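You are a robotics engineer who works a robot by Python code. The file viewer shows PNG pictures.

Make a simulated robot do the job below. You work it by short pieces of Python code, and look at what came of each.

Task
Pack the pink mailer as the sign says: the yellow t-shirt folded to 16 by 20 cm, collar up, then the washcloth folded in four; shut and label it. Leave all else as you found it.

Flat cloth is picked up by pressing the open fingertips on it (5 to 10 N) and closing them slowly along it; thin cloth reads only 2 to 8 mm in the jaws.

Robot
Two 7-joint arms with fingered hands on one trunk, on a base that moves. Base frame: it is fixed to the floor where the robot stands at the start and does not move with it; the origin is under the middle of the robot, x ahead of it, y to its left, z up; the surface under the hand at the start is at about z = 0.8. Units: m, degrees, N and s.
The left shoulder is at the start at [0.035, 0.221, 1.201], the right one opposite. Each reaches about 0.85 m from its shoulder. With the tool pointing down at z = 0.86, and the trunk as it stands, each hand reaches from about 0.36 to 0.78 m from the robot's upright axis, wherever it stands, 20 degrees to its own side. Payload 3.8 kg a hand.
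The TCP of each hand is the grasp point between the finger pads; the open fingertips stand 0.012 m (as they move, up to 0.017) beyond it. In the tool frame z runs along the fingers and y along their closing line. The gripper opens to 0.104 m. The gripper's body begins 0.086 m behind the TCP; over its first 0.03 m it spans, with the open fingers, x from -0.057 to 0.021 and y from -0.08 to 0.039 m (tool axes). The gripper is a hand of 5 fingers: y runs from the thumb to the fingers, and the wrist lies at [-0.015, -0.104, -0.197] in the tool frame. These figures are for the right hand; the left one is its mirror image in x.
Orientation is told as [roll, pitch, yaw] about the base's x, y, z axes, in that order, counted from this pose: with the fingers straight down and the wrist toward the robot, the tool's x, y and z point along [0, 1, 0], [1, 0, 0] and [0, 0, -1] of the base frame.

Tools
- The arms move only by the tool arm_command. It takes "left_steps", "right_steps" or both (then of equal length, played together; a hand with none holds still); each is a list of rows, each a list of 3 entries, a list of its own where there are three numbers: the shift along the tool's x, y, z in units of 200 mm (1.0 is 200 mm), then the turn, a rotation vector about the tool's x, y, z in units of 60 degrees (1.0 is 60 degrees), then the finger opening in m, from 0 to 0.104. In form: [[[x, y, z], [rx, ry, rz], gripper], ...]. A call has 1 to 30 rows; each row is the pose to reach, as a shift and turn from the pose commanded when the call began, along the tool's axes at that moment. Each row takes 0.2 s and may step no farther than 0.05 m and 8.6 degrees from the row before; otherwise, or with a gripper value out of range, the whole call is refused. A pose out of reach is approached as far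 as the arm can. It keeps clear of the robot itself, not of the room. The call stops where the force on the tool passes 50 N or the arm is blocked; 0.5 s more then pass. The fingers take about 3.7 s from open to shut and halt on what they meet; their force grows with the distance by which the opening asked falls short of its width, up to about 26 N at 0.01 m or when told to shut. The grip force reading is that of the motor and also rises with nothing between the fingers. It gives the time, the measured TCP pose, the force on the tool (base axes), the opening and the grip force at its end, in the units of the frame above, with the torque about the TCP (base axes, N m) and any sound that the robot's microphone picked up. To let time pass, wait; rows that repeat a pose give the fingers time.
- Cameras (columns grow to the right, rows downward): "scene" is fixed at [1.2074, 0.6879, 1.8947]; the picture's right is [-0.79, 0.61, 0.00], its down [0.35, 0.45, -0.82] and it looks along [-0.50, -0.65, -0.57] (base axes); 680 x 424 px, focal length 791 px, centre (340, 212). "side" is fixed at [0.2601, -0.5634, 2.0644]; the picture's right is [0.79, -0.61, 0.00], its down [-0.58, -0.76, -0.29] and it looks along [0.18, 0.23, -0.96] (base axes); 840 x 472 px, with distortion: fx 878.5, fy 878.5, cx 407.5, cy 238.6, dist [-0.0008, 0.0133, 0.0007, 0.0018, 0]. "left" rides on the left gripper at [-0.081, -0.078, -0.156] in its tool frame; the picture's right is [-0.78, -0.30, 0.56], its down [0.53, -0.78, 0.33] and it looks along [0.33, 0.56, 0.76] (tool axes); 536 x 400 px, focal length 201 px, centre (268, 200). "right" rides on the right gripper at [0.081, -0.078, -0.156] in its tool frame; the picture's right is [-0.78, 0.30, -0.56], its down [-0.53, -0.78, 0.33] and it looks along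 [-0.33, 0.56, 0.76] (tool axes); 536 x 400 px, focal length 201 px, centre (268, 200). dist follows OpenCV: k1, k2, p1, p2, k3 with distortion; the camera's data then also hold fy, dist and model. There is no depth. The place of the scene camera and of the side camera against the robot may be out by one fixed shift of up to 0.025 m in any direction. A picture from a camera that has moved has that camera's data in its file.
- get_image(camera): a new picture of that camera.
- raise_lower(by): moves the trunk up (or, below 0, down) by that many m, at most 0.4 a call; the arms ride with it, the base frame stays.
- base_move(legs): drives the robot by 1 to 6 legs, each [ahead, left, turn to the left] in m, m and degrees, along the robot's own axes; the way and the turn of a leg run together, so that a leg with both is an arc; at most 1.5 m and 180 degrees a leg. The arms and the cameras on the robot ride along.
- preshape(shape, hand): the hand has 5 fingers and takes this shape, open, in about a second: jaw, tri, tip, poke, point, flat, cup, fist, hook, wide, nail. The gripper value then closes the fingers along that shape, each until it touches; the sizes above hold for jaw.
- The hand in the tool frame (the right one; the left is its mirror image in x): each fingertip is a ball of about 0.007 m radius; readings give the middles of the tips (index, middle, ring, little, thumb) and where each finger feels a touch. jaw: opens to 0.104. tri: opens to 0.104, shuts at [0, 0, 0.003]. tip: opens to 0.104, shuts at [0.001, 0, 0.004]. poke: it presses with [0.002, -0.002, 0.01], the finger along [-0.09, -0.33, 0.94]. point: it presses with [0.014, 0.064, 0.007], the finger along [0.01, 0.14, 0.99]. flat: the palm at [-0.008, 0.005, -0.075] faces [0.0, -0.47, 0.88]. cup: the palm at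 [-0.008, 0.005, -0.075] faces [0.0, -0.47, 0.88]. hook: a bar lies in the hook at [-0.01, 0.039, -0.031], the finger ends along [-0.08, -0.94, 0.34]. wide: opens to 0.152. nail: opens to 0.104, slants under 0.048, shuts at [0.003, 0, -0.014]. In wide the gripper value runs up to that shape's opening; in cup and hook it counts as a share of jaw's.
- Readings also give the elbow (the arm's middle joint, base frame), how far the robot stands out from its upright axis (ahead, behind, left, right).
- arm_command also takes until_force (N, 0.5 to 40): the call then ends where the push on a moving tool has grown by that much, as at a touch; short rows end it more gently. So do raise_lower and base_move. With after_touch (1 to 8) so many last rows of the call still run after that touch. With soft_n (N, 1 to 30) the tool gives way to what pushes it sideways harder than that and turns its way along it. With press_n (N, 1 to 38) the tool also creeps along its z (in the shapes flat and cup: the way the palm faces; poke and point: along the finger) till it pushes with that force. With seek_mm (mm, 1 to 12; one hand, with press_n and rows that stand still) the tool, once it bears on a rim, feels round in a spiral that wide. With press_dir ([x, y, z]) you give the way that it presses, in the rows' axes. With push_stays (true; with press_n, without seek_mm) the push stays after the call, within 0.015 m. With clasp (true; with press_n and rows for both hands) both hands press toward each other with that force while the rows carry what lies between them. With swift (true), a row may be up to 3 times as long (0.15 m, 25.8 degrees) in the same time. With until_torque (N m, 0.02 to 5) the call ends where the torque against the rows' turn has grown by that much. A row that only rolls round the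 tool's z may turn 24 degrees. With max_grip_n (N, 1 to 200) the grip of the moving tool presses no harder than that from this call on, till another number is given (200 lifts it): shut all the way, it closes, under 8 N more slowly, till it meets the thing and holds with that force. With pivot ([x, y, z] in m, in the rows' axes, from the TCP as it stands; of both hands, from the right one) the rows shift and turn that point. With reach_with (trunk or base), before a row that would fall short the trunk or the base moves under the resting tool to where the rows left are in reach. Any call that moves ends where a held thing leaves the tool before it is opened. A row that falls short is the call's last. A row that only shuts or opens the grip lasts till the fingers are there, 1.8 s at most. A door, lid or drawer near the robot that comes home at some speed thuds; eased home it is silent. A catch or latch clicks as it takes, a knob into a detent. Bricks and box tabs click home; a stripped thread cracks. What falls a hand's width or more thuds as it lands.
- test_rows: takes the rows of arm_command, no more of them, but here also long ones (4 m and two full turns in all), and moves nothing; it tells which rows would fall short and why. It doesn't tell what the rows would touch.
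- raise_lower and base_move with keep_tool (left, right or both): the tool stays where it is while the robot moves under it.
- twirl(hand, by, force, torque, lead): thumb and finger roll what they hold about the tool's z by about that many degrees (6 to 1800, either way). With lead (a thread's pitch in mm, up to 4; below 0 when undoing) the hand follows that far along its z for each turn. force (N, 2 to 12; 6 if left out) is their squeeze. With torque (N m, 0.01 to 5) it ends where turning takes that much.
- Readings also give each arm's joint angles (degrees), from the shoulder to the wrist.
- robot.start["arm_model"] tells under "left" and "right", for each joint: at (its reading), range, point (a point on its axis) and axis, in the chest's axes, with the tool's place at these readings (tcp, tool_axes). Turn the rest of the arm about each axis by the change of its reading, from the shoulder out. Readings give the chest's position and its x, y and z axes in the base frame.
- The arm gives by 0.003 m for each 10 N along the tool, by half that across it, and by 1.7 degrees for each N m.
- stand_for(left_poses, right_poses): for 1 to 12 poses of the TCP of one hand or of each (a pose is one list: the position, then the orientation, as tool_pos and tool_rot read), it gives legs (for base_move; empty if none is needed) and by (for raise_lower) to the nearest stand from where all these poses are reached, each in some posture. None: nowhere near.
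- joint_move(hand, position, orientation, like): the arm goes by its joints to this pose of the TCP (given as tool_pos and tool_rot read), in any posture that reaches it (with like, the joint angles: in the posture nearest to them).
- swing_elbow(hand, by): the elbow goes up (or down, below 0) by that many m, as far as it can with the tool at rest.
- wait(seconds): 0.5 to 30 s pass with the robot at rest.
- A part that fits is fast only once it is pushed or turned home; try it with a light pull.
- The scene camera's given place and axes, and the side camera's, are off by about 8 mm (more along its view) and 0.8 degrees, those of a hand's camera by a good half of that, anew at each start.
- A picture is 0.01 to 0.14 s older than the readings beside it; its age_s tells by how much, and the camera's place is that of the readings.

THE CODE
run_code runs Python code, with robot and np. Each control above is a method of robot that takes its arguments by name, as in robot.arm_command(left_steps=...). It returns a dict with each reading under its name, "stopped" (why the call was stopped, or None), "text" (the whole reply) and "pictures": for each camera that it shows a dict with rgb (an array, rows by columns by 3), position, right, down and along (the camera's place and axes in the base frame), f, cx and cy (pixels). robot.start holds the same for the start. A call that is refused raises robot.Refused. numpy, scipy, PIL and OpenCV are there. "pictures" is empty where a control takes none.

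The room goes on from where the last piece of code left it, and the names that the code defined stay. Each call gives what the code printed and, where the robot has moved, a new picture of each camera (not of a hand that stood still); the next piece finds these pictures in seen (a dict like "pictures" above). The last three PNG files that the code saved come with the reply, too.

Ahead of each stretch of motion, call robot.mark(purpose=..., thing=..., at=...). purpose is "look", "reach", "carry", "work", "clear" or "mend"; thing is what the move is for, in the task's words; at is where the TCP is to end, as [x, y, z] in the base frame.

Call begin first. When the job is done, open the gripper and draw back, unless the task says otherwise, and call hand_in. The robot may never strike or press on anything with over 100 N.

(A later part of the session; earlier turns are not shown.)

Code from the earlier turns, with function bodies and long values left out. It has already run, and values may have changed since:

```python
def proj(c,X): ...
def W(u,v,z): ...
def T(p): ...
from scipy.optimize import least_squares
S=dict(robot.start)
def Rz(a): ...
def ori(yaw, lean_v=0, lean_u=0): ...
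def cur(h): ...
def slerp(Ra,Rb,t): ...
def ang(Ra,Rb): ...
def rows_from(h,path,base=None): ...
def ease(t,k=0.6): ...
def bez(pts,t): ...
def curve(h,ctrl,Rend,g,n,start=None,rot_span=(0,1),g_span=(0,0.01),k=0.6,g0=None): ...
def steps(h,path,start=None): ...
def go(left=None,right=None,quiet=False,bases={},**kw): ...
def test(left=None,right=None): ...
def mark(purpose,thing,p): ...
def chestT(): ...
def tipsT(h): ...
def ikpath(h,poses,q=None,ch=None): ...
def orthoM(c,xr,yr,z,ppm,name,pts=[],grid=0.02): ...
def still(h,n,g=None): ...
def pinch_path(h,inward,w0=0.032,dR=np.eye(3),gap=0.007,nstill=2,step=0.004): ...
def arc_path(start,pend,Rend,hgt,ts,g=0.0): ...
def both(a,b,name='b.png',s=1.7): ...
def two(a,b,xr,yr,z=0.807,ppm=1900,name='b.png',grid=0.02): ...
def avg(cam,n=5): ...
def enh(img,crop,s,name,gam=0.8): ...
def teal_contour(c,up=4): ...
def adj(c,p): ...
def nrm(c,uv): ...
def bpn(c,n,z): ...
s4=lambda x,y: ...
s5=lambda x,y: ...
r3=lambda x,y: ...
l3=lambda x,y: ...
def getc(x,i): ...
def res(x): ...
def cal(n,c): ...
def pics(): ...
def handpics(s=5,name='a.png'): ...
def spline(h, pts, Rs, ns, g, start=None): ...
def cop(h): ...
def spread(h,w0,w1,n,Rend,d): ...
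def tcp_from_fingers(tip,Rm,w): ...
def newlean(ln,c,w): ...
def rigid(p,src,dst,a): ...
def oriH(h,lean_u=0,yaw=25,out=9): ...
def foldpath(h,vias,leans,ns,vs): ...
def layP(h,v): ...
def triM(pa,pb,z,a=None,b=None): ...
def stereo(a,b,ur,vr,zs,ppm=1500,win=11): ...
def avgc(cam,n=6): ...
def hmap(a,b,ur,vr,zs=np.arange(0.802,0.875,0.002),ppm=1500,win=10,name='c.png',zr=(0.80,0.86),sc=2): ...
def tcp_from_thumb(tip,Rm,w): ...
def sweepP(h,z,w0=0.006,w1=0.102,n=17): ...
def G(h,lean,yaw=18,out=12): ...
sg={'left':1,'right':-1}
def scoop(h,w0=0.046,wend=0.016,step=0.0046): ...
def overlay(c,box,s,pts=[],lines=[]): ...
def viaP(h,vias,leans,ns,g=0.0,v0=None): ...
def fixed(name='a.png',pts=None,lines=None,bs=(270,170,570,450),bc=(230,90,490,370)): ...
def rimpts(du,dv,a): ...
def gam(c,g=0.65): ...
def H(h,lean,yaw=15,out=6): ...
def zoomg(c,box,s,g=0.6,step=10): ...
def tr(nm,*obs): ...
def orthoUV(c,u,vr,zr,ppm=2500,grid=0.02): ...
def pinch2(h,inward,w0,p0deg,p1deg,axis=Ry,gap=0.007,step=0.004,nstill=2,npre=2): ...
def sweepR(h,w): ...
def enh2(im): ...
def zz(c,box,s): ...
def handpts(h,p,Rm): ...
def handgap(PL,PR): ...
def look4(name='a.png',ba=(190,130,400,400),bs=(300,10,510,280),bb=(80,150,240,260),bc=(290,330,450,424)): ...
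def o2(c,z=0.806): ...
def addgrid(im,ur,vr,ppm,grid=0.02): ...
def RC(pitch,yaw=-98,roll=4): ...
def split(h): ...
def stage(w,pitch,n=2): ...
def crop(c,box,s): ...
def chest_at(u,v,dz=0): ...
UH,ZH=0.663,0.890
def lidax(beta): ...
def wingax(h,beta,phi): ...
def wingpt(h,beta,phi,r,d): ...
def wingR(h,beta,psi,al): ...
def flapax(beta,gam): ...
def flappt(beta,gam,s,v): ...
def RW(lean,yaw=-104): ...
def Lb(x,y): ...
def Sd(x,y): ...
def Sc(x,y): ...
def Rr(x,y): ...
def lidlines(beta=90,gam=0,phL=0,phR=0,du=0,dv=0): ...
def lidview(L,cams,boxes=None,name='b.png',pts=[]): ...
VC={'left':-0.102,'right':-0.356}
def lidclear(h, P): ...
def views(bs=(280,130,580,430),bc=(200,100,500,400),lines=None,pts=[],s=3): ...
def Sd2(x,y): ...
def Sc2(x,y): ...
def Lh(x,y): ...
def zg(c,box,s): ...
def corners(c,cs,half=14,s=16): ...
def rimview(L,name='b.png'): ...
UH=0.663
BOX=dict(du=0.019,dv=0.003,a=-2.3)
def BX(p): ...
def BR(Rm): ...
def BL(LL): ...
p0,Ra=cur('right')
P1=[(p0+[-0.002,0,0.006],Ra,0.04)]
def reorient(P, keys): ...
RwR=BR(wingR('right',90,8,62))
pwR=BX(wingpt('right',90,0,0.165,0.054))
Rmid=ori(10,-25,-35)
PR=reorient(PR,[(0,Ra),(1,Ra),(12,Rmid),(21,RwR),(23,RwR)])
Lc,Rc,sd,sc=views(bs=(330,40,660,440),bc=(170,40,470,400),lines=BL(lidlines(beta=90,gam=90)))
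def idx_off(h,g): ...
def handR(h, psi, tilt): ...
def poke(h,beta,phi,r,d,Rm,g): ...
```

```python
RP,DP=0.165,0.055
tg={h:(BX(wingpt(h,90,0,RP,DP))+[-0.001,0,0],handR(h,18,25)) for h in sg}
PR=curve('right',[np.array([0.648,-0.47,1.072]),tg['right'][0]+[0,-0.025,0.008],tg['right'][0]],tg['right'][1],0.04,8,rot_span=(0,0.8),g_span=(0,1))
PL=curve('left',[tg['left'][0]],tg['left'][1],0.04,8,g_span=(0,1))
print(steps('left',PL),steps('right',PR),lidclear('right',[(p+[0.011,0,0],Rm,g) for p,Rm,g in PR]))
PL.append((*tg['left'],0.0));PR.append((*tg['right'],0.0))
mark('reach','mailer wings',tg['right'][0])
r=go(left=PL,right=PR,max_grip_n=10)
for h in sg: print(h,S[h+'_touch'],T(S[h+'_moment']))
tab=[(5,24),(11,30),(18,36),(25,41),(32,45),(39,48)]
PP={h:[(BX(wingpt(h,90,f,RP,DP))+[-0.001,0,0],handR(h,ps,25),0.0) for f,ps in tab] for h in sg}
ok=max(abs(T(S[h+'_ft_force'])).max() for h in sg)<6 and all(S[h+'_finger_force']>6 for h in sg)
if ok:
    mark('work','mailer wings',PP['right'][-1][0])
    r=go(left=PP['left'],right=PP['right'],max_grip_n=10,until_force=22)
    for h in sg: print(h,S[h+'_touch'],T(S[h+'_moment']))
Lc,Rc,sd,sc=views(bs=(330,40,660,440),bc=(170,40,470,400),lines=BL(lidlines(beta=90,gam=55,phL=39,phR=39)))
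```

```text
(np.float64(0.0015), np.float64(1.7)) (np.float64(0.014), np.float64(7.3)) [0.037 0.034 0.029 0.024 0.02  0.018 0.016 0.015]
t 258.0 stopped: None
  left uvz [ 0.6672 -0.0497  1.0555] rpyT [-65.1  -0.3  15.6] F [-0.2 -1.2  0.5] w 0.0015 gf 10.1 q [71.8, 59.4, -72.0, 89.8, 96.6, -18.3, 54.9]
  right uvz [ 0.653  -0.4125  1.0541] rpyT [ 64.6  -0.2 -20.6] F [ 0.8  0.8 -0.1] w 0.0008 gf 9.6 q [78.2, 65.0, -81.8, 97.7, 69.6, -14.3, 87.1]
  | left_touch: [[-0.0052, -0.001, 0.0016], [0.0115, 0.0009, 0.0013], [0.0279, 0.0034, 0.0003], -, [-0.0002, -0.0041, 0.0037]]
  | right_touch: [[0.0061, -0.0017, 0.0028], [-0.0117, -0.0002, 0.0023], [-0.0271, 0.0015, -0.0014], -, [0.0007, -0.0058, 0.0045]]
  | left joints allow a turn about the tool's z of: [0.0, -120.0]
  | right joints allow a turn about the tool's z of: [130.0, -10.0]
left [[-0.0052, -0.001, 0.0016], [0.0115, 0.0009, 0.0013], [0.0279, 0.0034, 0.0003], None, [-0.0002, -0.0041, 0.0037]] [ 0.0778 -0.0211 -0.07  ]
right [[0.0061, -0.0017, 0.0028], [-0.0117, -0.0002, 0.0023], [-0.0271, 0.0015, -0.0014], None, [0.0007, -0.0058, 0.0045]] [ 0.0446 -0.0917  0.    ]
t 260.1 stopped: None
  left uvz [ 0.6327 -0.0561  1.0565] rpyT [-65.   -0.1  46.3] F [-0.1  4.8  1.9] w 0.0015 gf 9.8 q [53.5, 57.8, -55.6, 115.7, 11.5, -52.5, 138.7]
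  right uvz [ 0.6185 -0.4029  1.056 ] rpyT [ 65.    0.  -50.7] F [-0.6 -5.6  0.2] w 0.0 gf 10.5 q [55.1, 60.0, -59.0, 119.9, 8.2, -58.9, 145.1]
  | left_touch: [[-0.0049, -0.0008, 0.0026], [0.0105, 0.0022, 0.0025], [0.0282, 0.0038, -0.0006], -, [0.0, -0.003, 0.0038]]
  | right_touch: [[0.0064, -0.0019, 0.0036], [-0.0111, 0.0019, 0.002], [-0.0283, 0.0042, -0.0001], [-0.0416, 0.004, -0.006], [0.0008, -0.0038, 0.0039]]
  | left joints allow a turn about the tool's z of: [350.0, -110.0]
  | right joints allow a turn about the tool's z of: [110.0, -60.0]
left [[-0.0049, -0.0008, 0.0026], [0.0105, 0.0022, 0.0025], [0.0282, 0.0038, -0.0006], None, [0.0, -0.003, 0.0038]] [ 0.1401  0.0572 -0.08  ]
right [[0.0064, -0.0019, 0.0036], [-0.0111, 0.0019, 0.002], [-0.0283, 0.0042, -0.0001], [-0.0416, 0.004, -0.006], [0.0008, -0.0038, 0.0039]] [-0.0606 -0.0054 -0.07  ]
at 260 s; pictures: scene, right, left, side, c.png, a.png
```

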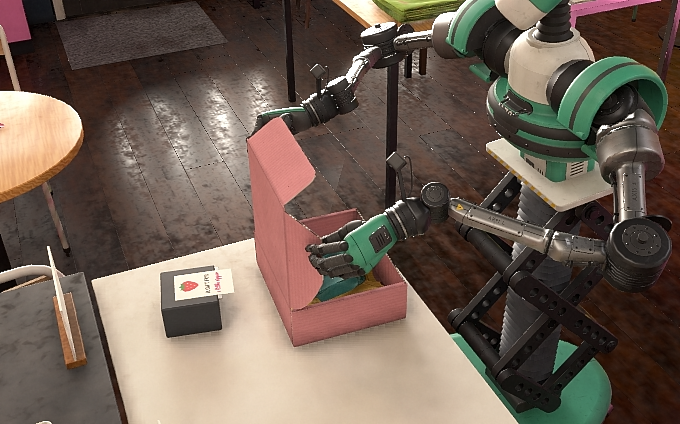

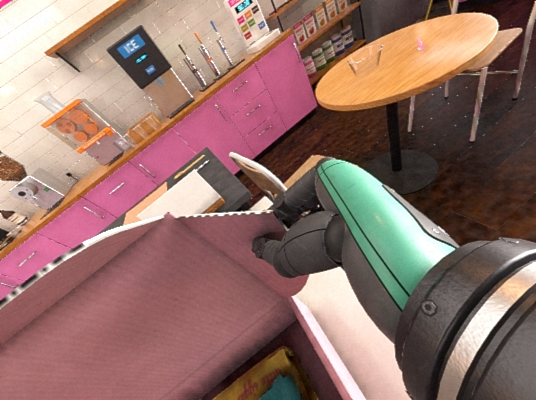

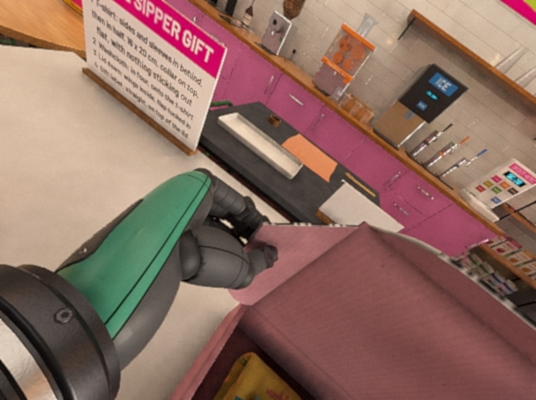

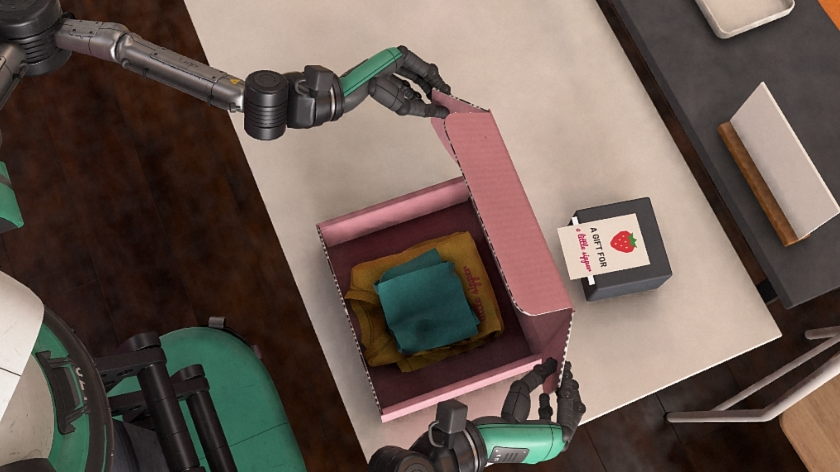

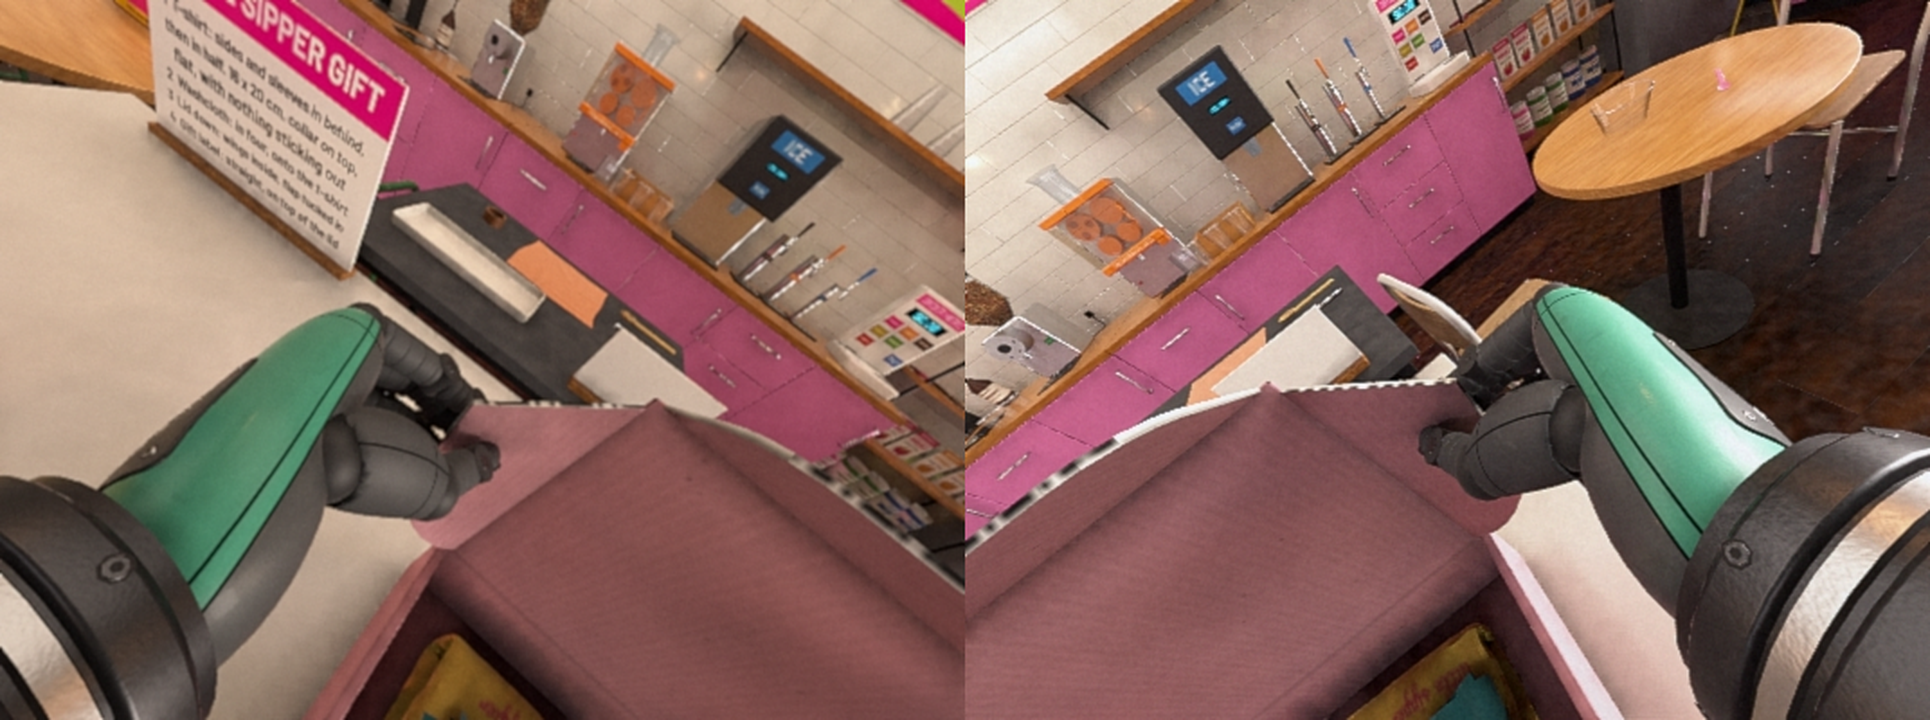

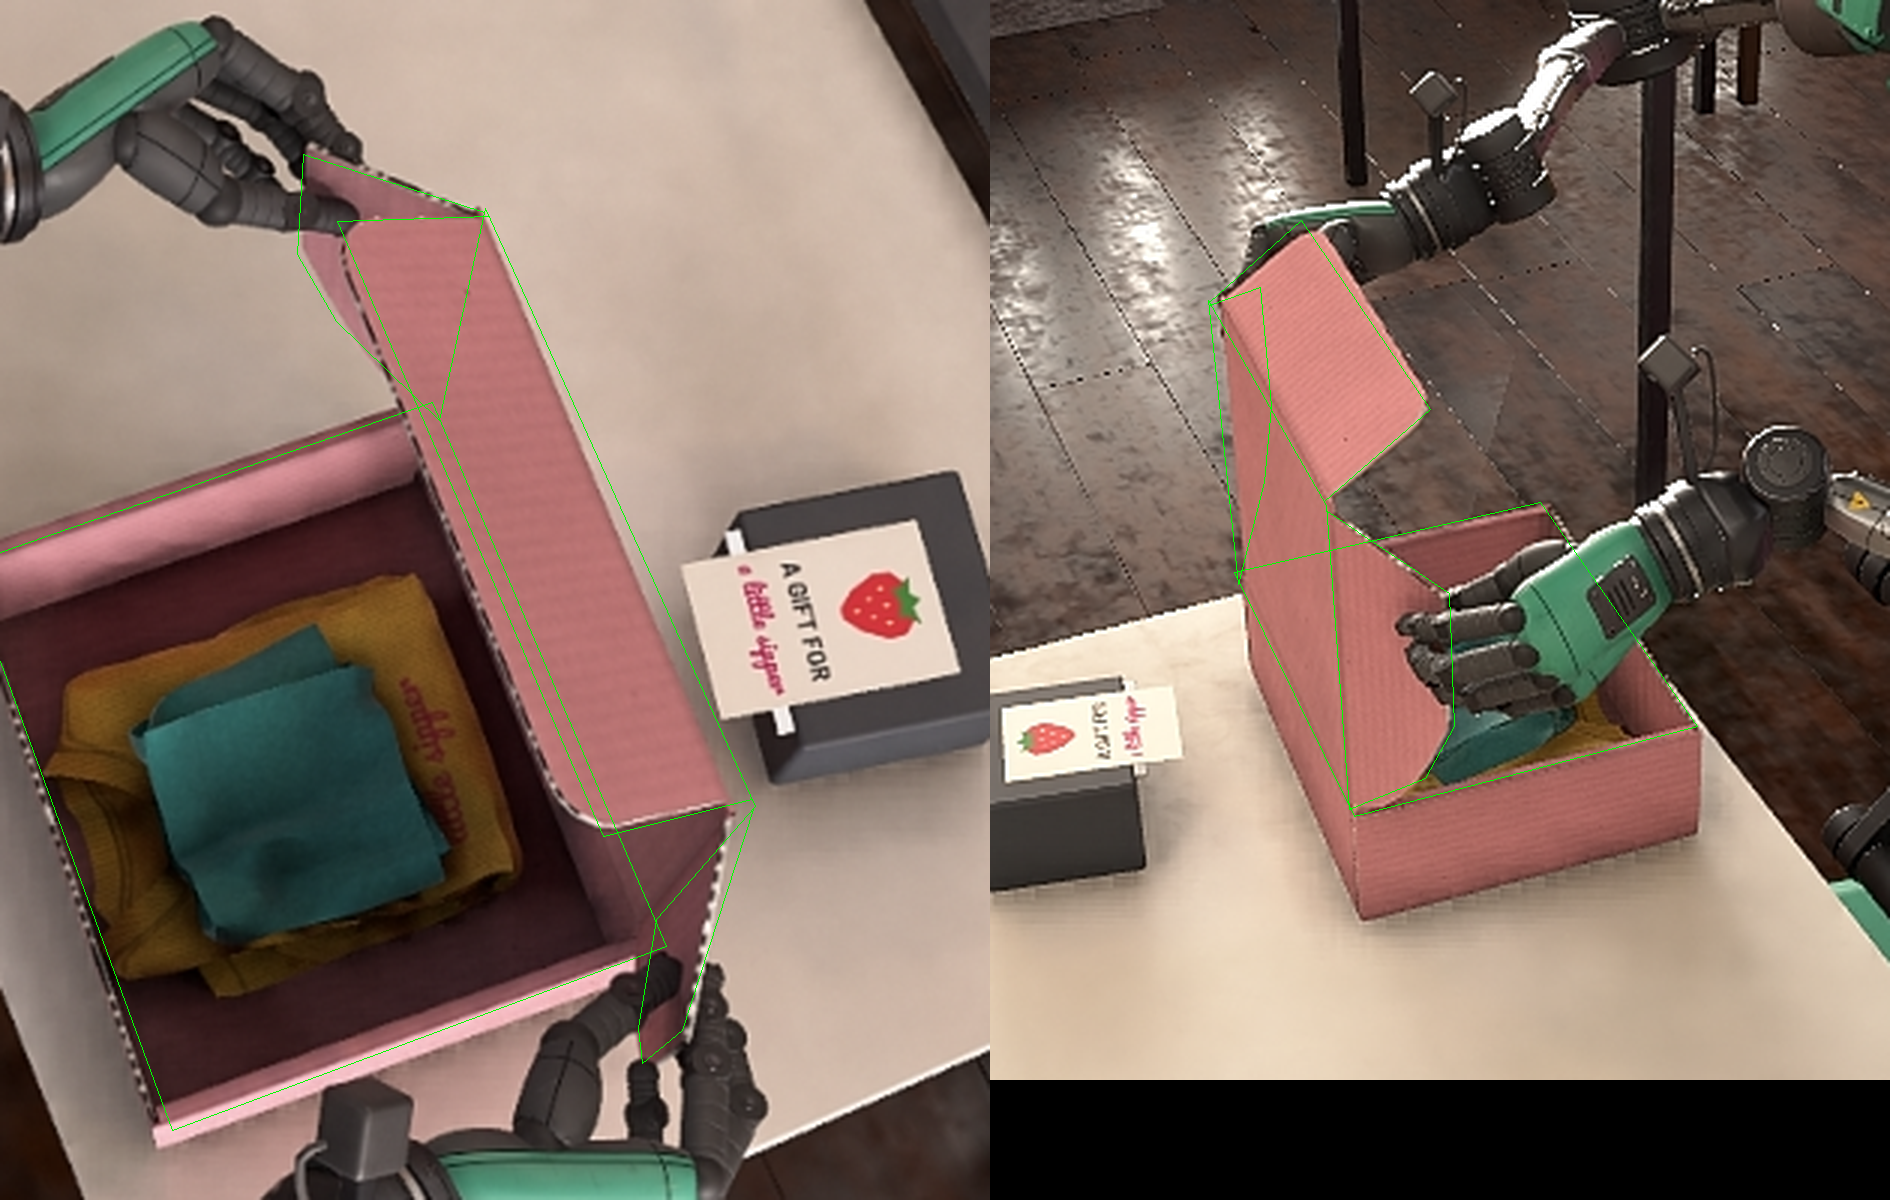

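```python
def fitbox(obs):
    def f(x):
        L=rimpts(*x);return np.concatenate([proj(c,W(*L[i]))-np.array([px,py]) for c,i,px,py in obs])
    s=least_squares(f,[BOX['du'],BOX['dv'],BOX['a']],x_scale=[0.001,0.001,0.3]);print(s.x.round(4),f(s.x).round(1));return s.x
x=fitbox([(sd,0,381.7,414),(sd,1,316.5,226),(sc,0,356.5,207.5),(sc,1,406.7,283),(sc,2,291,312.3)])
BOX.update(du=x[0],dv=x[1],a=x[2]);rimview(rimpts(*x))
def wingstate(h,beta=90):
    p=cur(h)[0];c=BX(np.array([UH,VC[h],ZH]));q=Rz(-BOX['a'])@(p-c);e2,nL=lidax(beta)
    return np.round([q@e2,np.hypot(q@nL,q[1]),np.degrees(np.arctan2(-q@nL,sg[h]*q[1]))],4)
print([wingstate(h) for h in sg])
lidview(BL(lidlines(beta=90,gam=55,phL=wingstate('left')[2],phR=wingstate('right')[2])),[(sd,(400,50,640,410),3),(sc,(210,90,380,360),4)],name='a.png')
```

```text
[ 0.0162  0.0056 -3.3715] [ 0.3  0.9  0.1 -0.8  0.   0.4  0.2  0.5  0.5 -0.3]
[array([ 0.1665,  0.0576, 38.0564]), array([ 0.166 ,  0.0559, 31.5385])]
at 260 s; pictures: b.png, a.png
```

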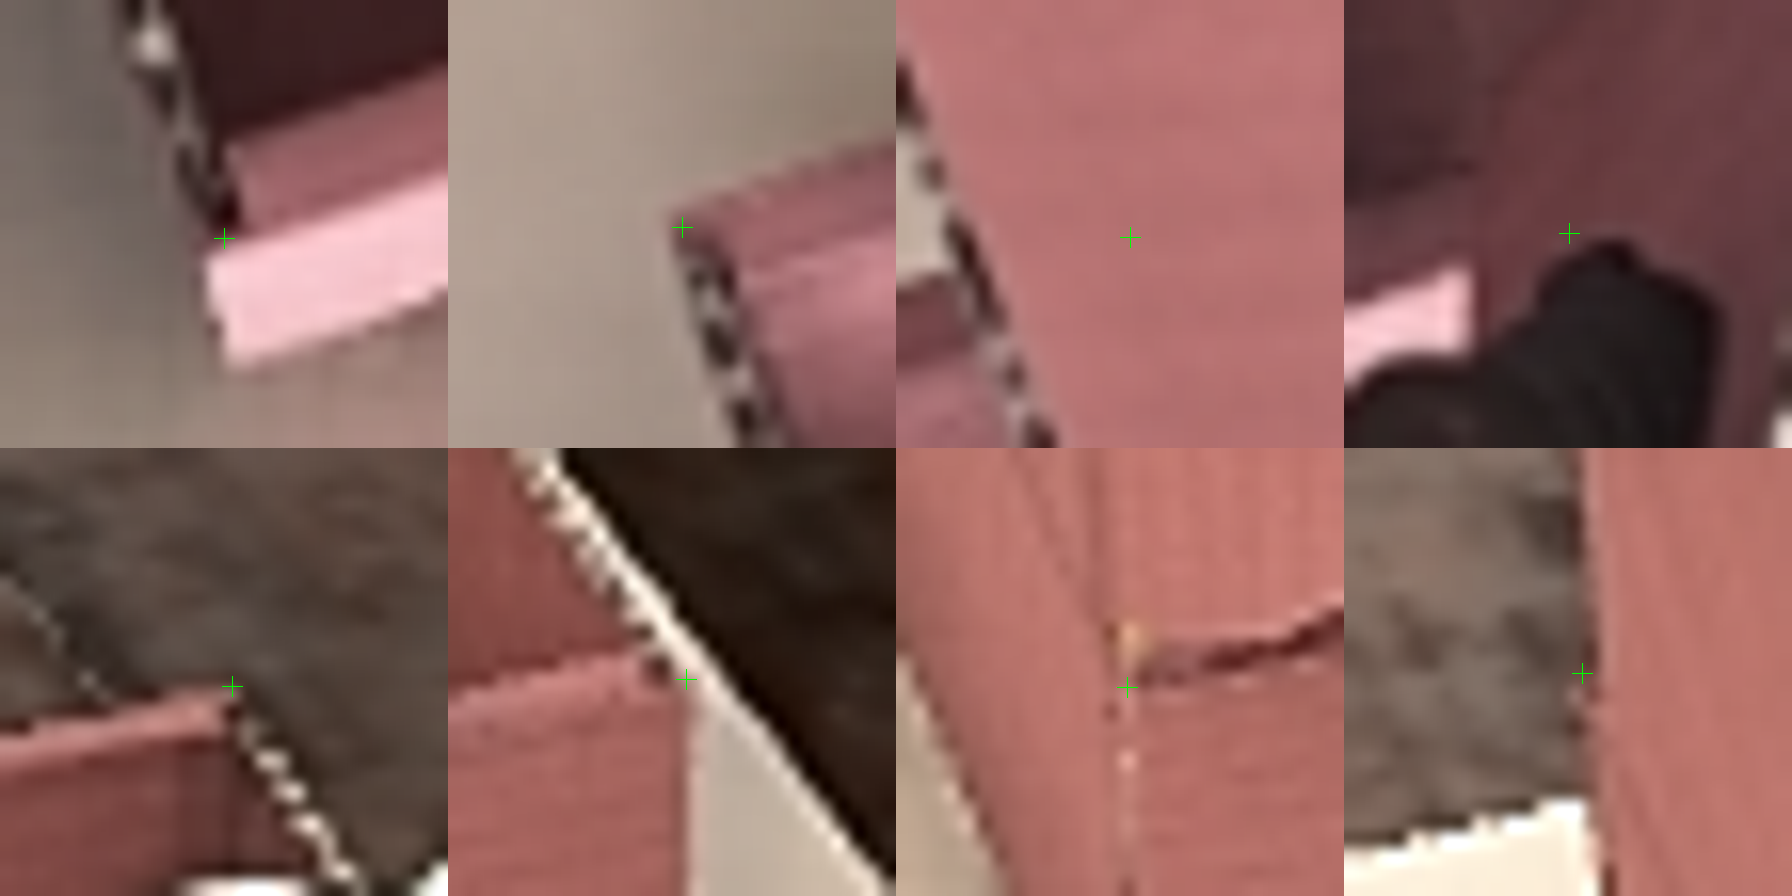

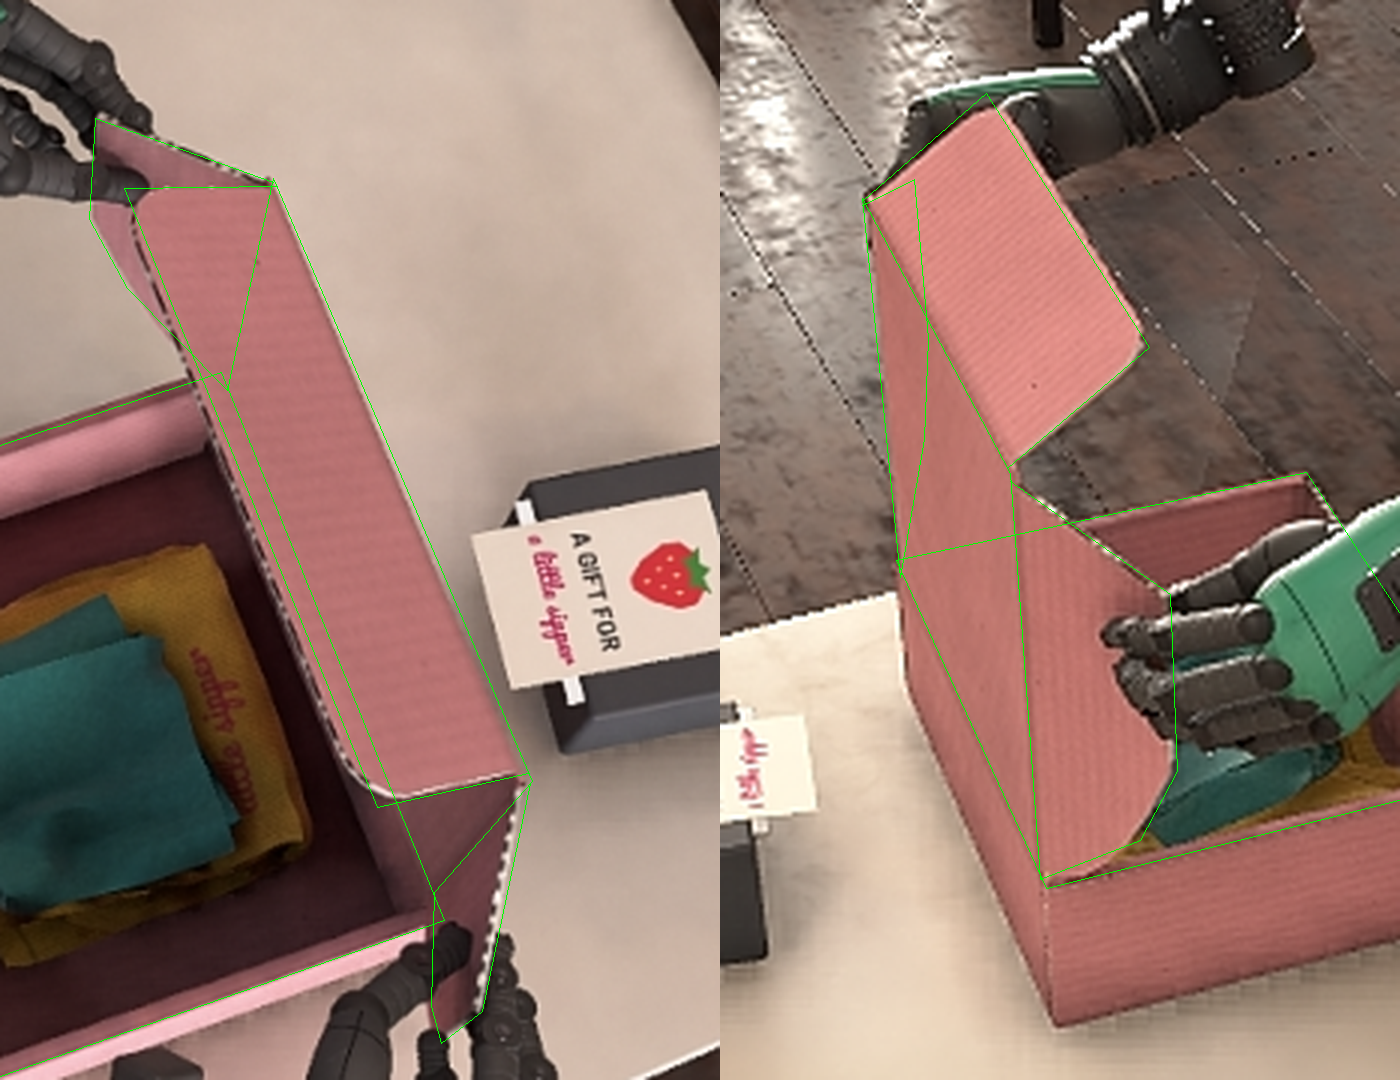

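```python
PP={}
for h in sg:
    r0,d0,f0=wingstate(h);n=9
    p0,Ra=cur(h)
    PP[h]=[(BX(wingpt(h,90,f0+(98-f0)*ease(i/n,0.4),r0,d0)),slerp(Ra,handR(h,60,25),min(1,i/6)),0.0) for i in range(1,n+1)]
print(steps('left',PP['left']),steps('right',PP['right']),handgap(PP['left'],PP['right']))
test(left=PP['left'],right=PP['right'])
mark('work','mailer wings',PP['right'][-1][0])
r=go(left=PP['left'],right=PP['right'],max_grip_n=5)
for h in sg: print(h,S[h+'_touch'],T(S[h+'_moment']),wingstate(h),tipsT(h))
Lc,Rc,sd,sc=views(bs=(330,40,660,440),bc=(170,40,470,400),lines=BL(lidlines(beta=90,gam=55,phL=98,phR=98)))
```

```text
(np.float64(0.0082), np.float64(1.7)) (np.float64(0.0088), np.float64(2.1)) [0.271 0.261 0.248 0.233 0.21  0.18  0.165 0.153 0.143]
every row is in reach
left fingertips at the last pose, as now bent (base frame): [[0.567, -0.261, 1.06], [0.564, -0.255, 1.044], [0.559, -0.247, 1.03], [0.543, -0.237, 1.022], [0.555, -0.268, 1.054]]
right fingertips at the last pose, as now bent (base frame): [[0.496, -0.483, 1.059], [0.49, -0.488, 1.044], [0.481, -0.493, 1.029], [0.46, -0.489, 1.022], [0.489, -0.471, 1.055]]
t 262.4 stopped: None
  left uvz [ 0.608  -0.106   1.0571] rpyT [-65.1   0.3  57.3] F [1.1 7.1 2.9] w 0.003 gf 5.3 q [53.3, 45.1, -58.5, 120.1, -0.7, -77.1, 145.4]
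  right uvz [ 0.5948 -0.3477  1.0558] rpyT [ 65.4   0.  -63.9] F [-1.7 -6.5 -0.6] w 0.0 gf 4.8 q [55.0, 42.9, -62.3, 121.6, -4.7, -87.3, 150.1]
  | left_touch: [[-0.0079, 0.0106, 0.0098], [0.007, 0.0078, 0.0124], -, -, [-0.0003, -0.0108, -0.0075]]
  | right_touch: [[0.007, 0.002, 0.0066], -, -, -, [0.0003, -0.0139, -0.0218]]
  | left joints allow a turn about the tool's z of: [110.0, -90.0]
  | right joints allow a turn about the tool's z of: [90.0, -180.0]
left [[-0.0079, 0.0106, 0.0098], [0.007, 0.0078, 0.0124], None, None, [-0.0003, -0.0108, -0.0075]] [0.077  0.0614 0.39  ] [ 0.1671  0.0575 95.8191] [[ 0.622  -0.0994  1.0591]
 [ 0.6134 -0.0988  1.0444]
 [ 0.6029 -0.0944  1.0328]
 [ 0.5857 -0.0874  1.0243]
 [ 0.6048 -0.1178  1.0567]]
right [[0.007, 0.002, 0.0066], None, None, None, [0.0003, -0.0139, -0.0218]] [-0.0122  0.0072 -0.42  ] [ 0.1658  0.0565 96.1458] [[ 0.6034 -0.3497  1.0593]
 [ 0.5946 -0.3519  1.0445]
 [ 0.5866 -0.3584  1.0304]
 [ 0.5697 -0.3627  1.0215]
 [ 0.5931 -0.3357  1.0562]]
at 262 s; pictures: scene, right, left, side, c.png, a.png
```

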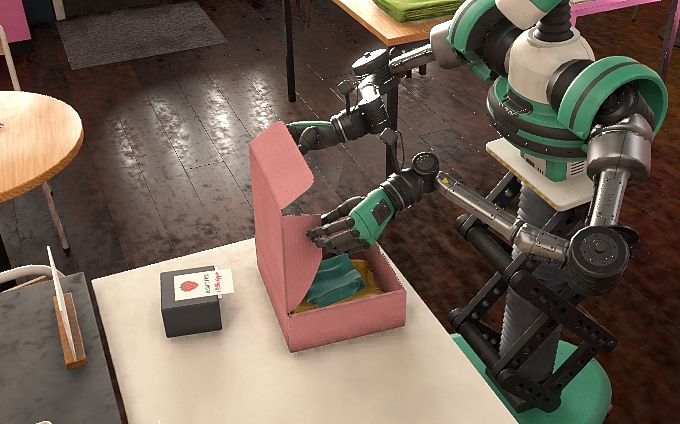

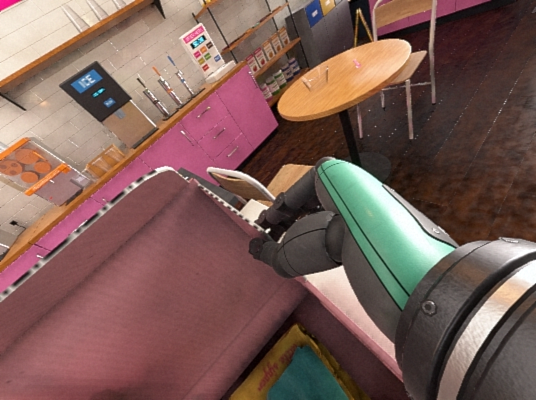

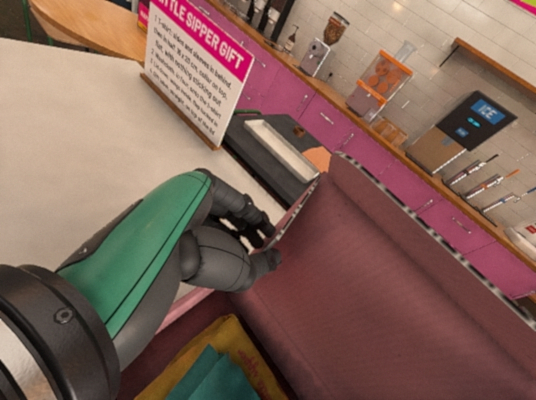

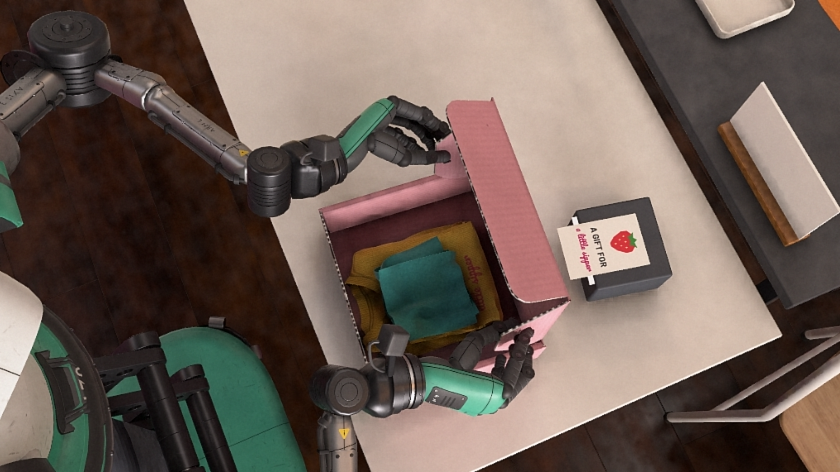

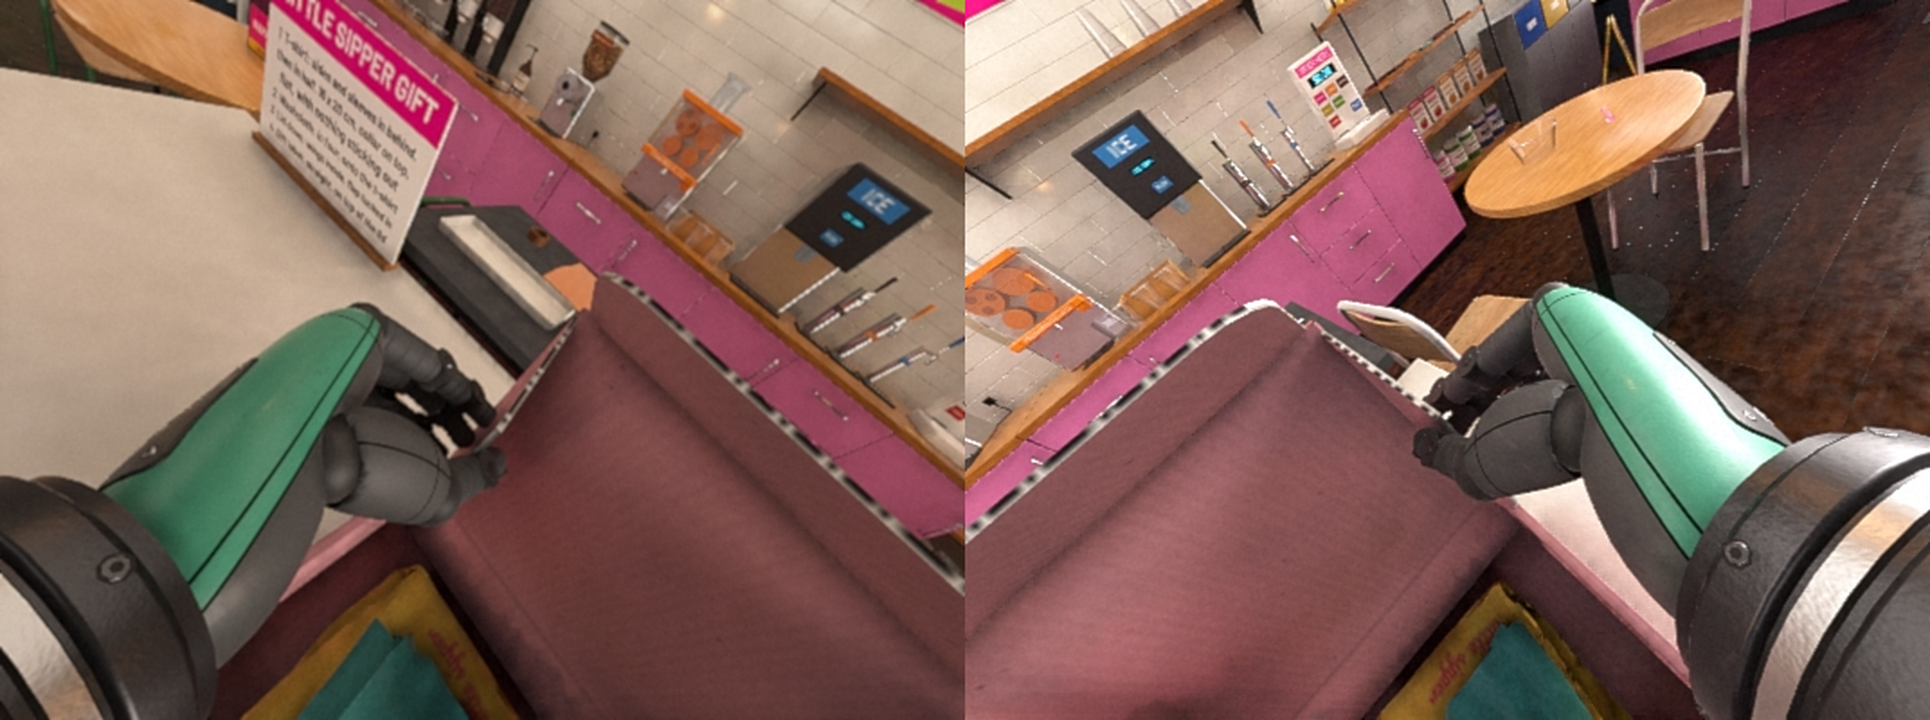

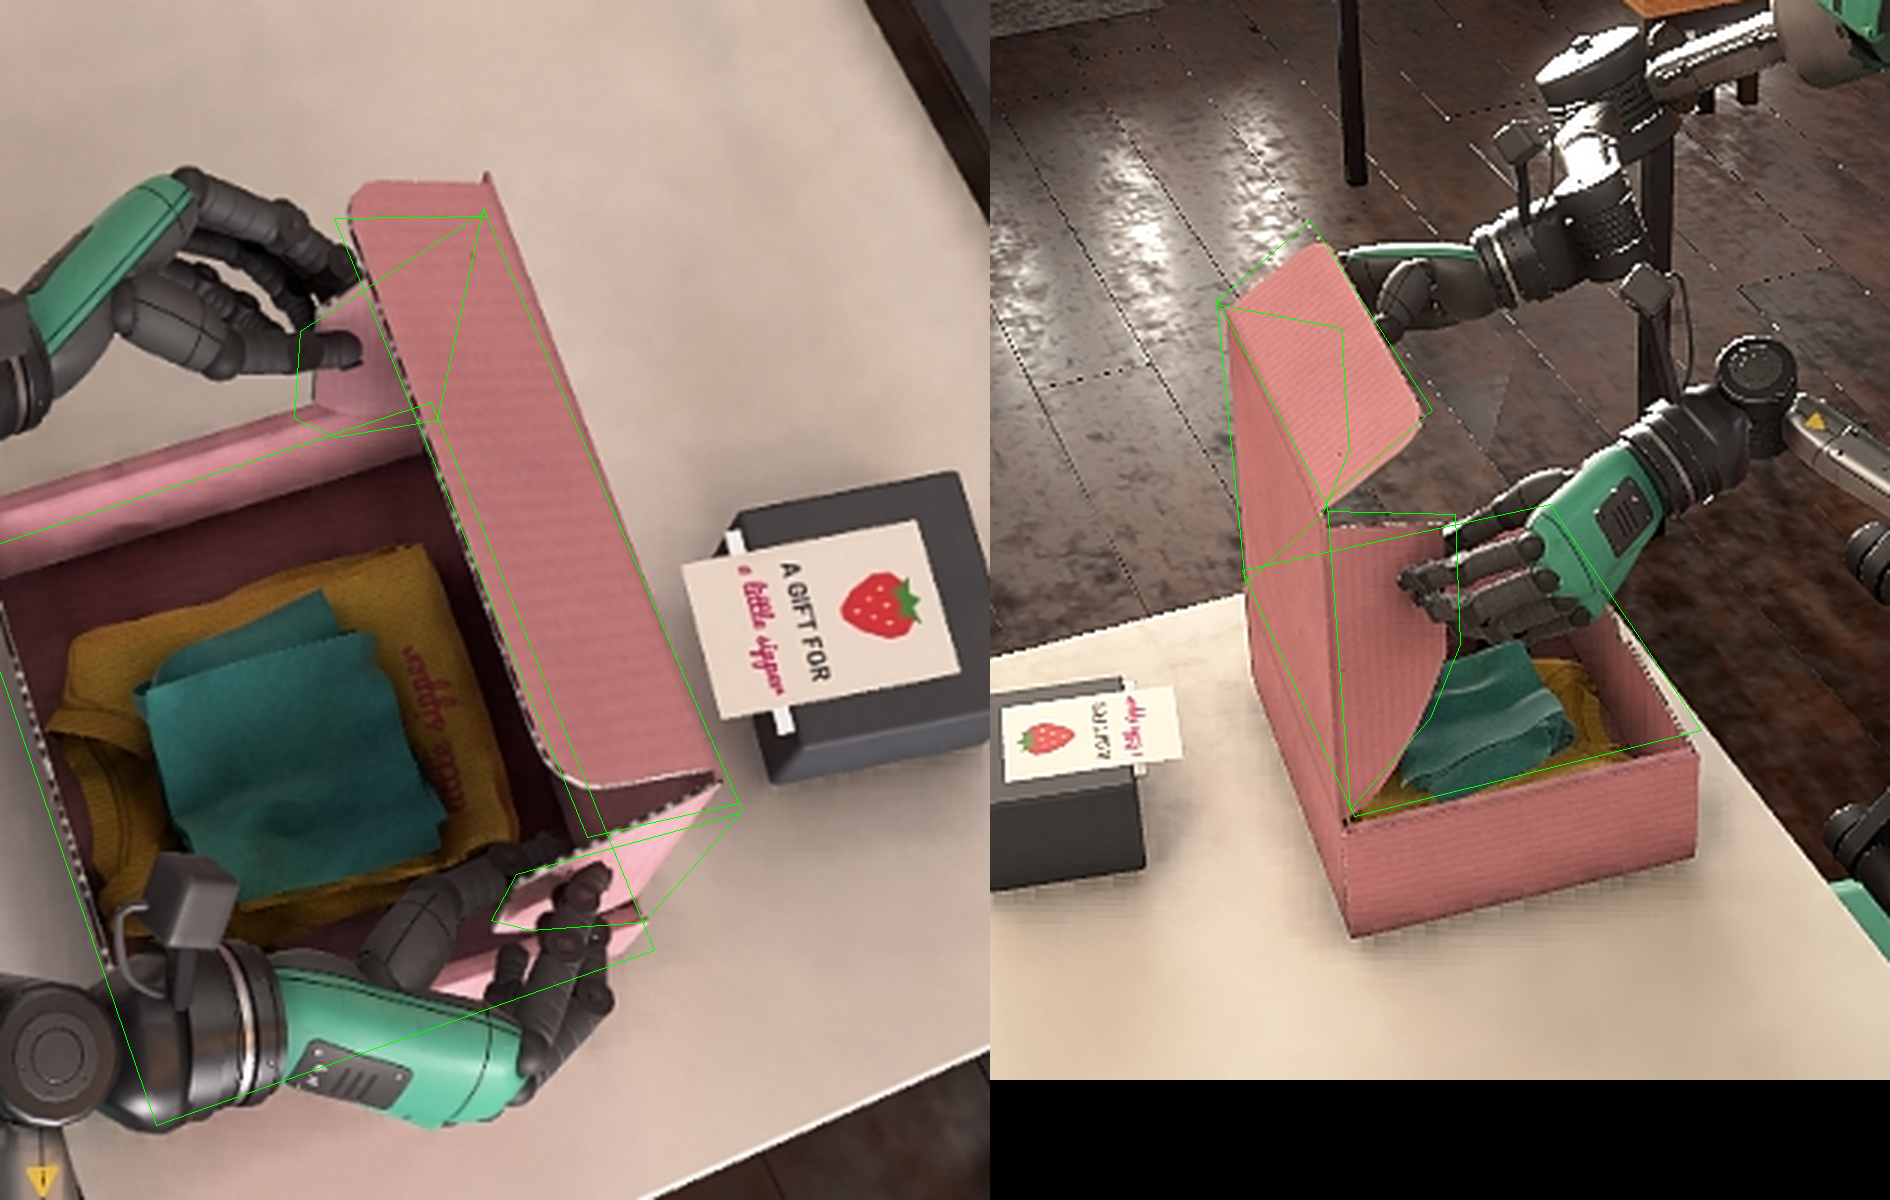

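```python
x=fitbox([(sd,1,319.5,210),(sd,3,546,347),(sc,1,405.7,290.5),(sc,2,287,316.5)])
BOX.update(du=x[0],dv=x[1],a=x[2]);rimview(rimpts(*x))
def tipstate(h,beta=90,i=0):
    p=tipsT(h)[i];c=BX(np.array([UH,VC[h],ZH]));q=Rz(-BOX['a'])@(p-c);e2,nL=lidax(beta)
    D=np.hypot(q@nL,q[1]);ph=np.degrees(np.arctan2(-q@nL,sg[h]*q[1])+np.arcsin(0.0085/D))
    return np.round([q@e2,np.sqrt(D*D-0.0085**2),ph],4)
print([tipstate(h) for h in sg],[tipstate(h,i=1) for h in sg])
lidview(BL(lidlines(beta=90,gam=55,phL=tipstate('left')[2],phR=tipstate('right')[2])),[(sd,(400,50,640,410),3),(sc,(210,90,380,360),4)],name='a.png')
```

```text
[ 0.0237  0.0209 -5.1945] [ 0.4  0.2  0.1  0.5 -0.   0.5  0.7  1. ]
[array([  0.1691,   0.0546, 111.5818]), array([ 0.1693,  0.0499, 89.3032])] [array([  0.1544,   0.0632, 108.7966]), array([ 0.1545,  0.059 , 86.4866])]
at 262 s; pictures: b.png, a.png
```

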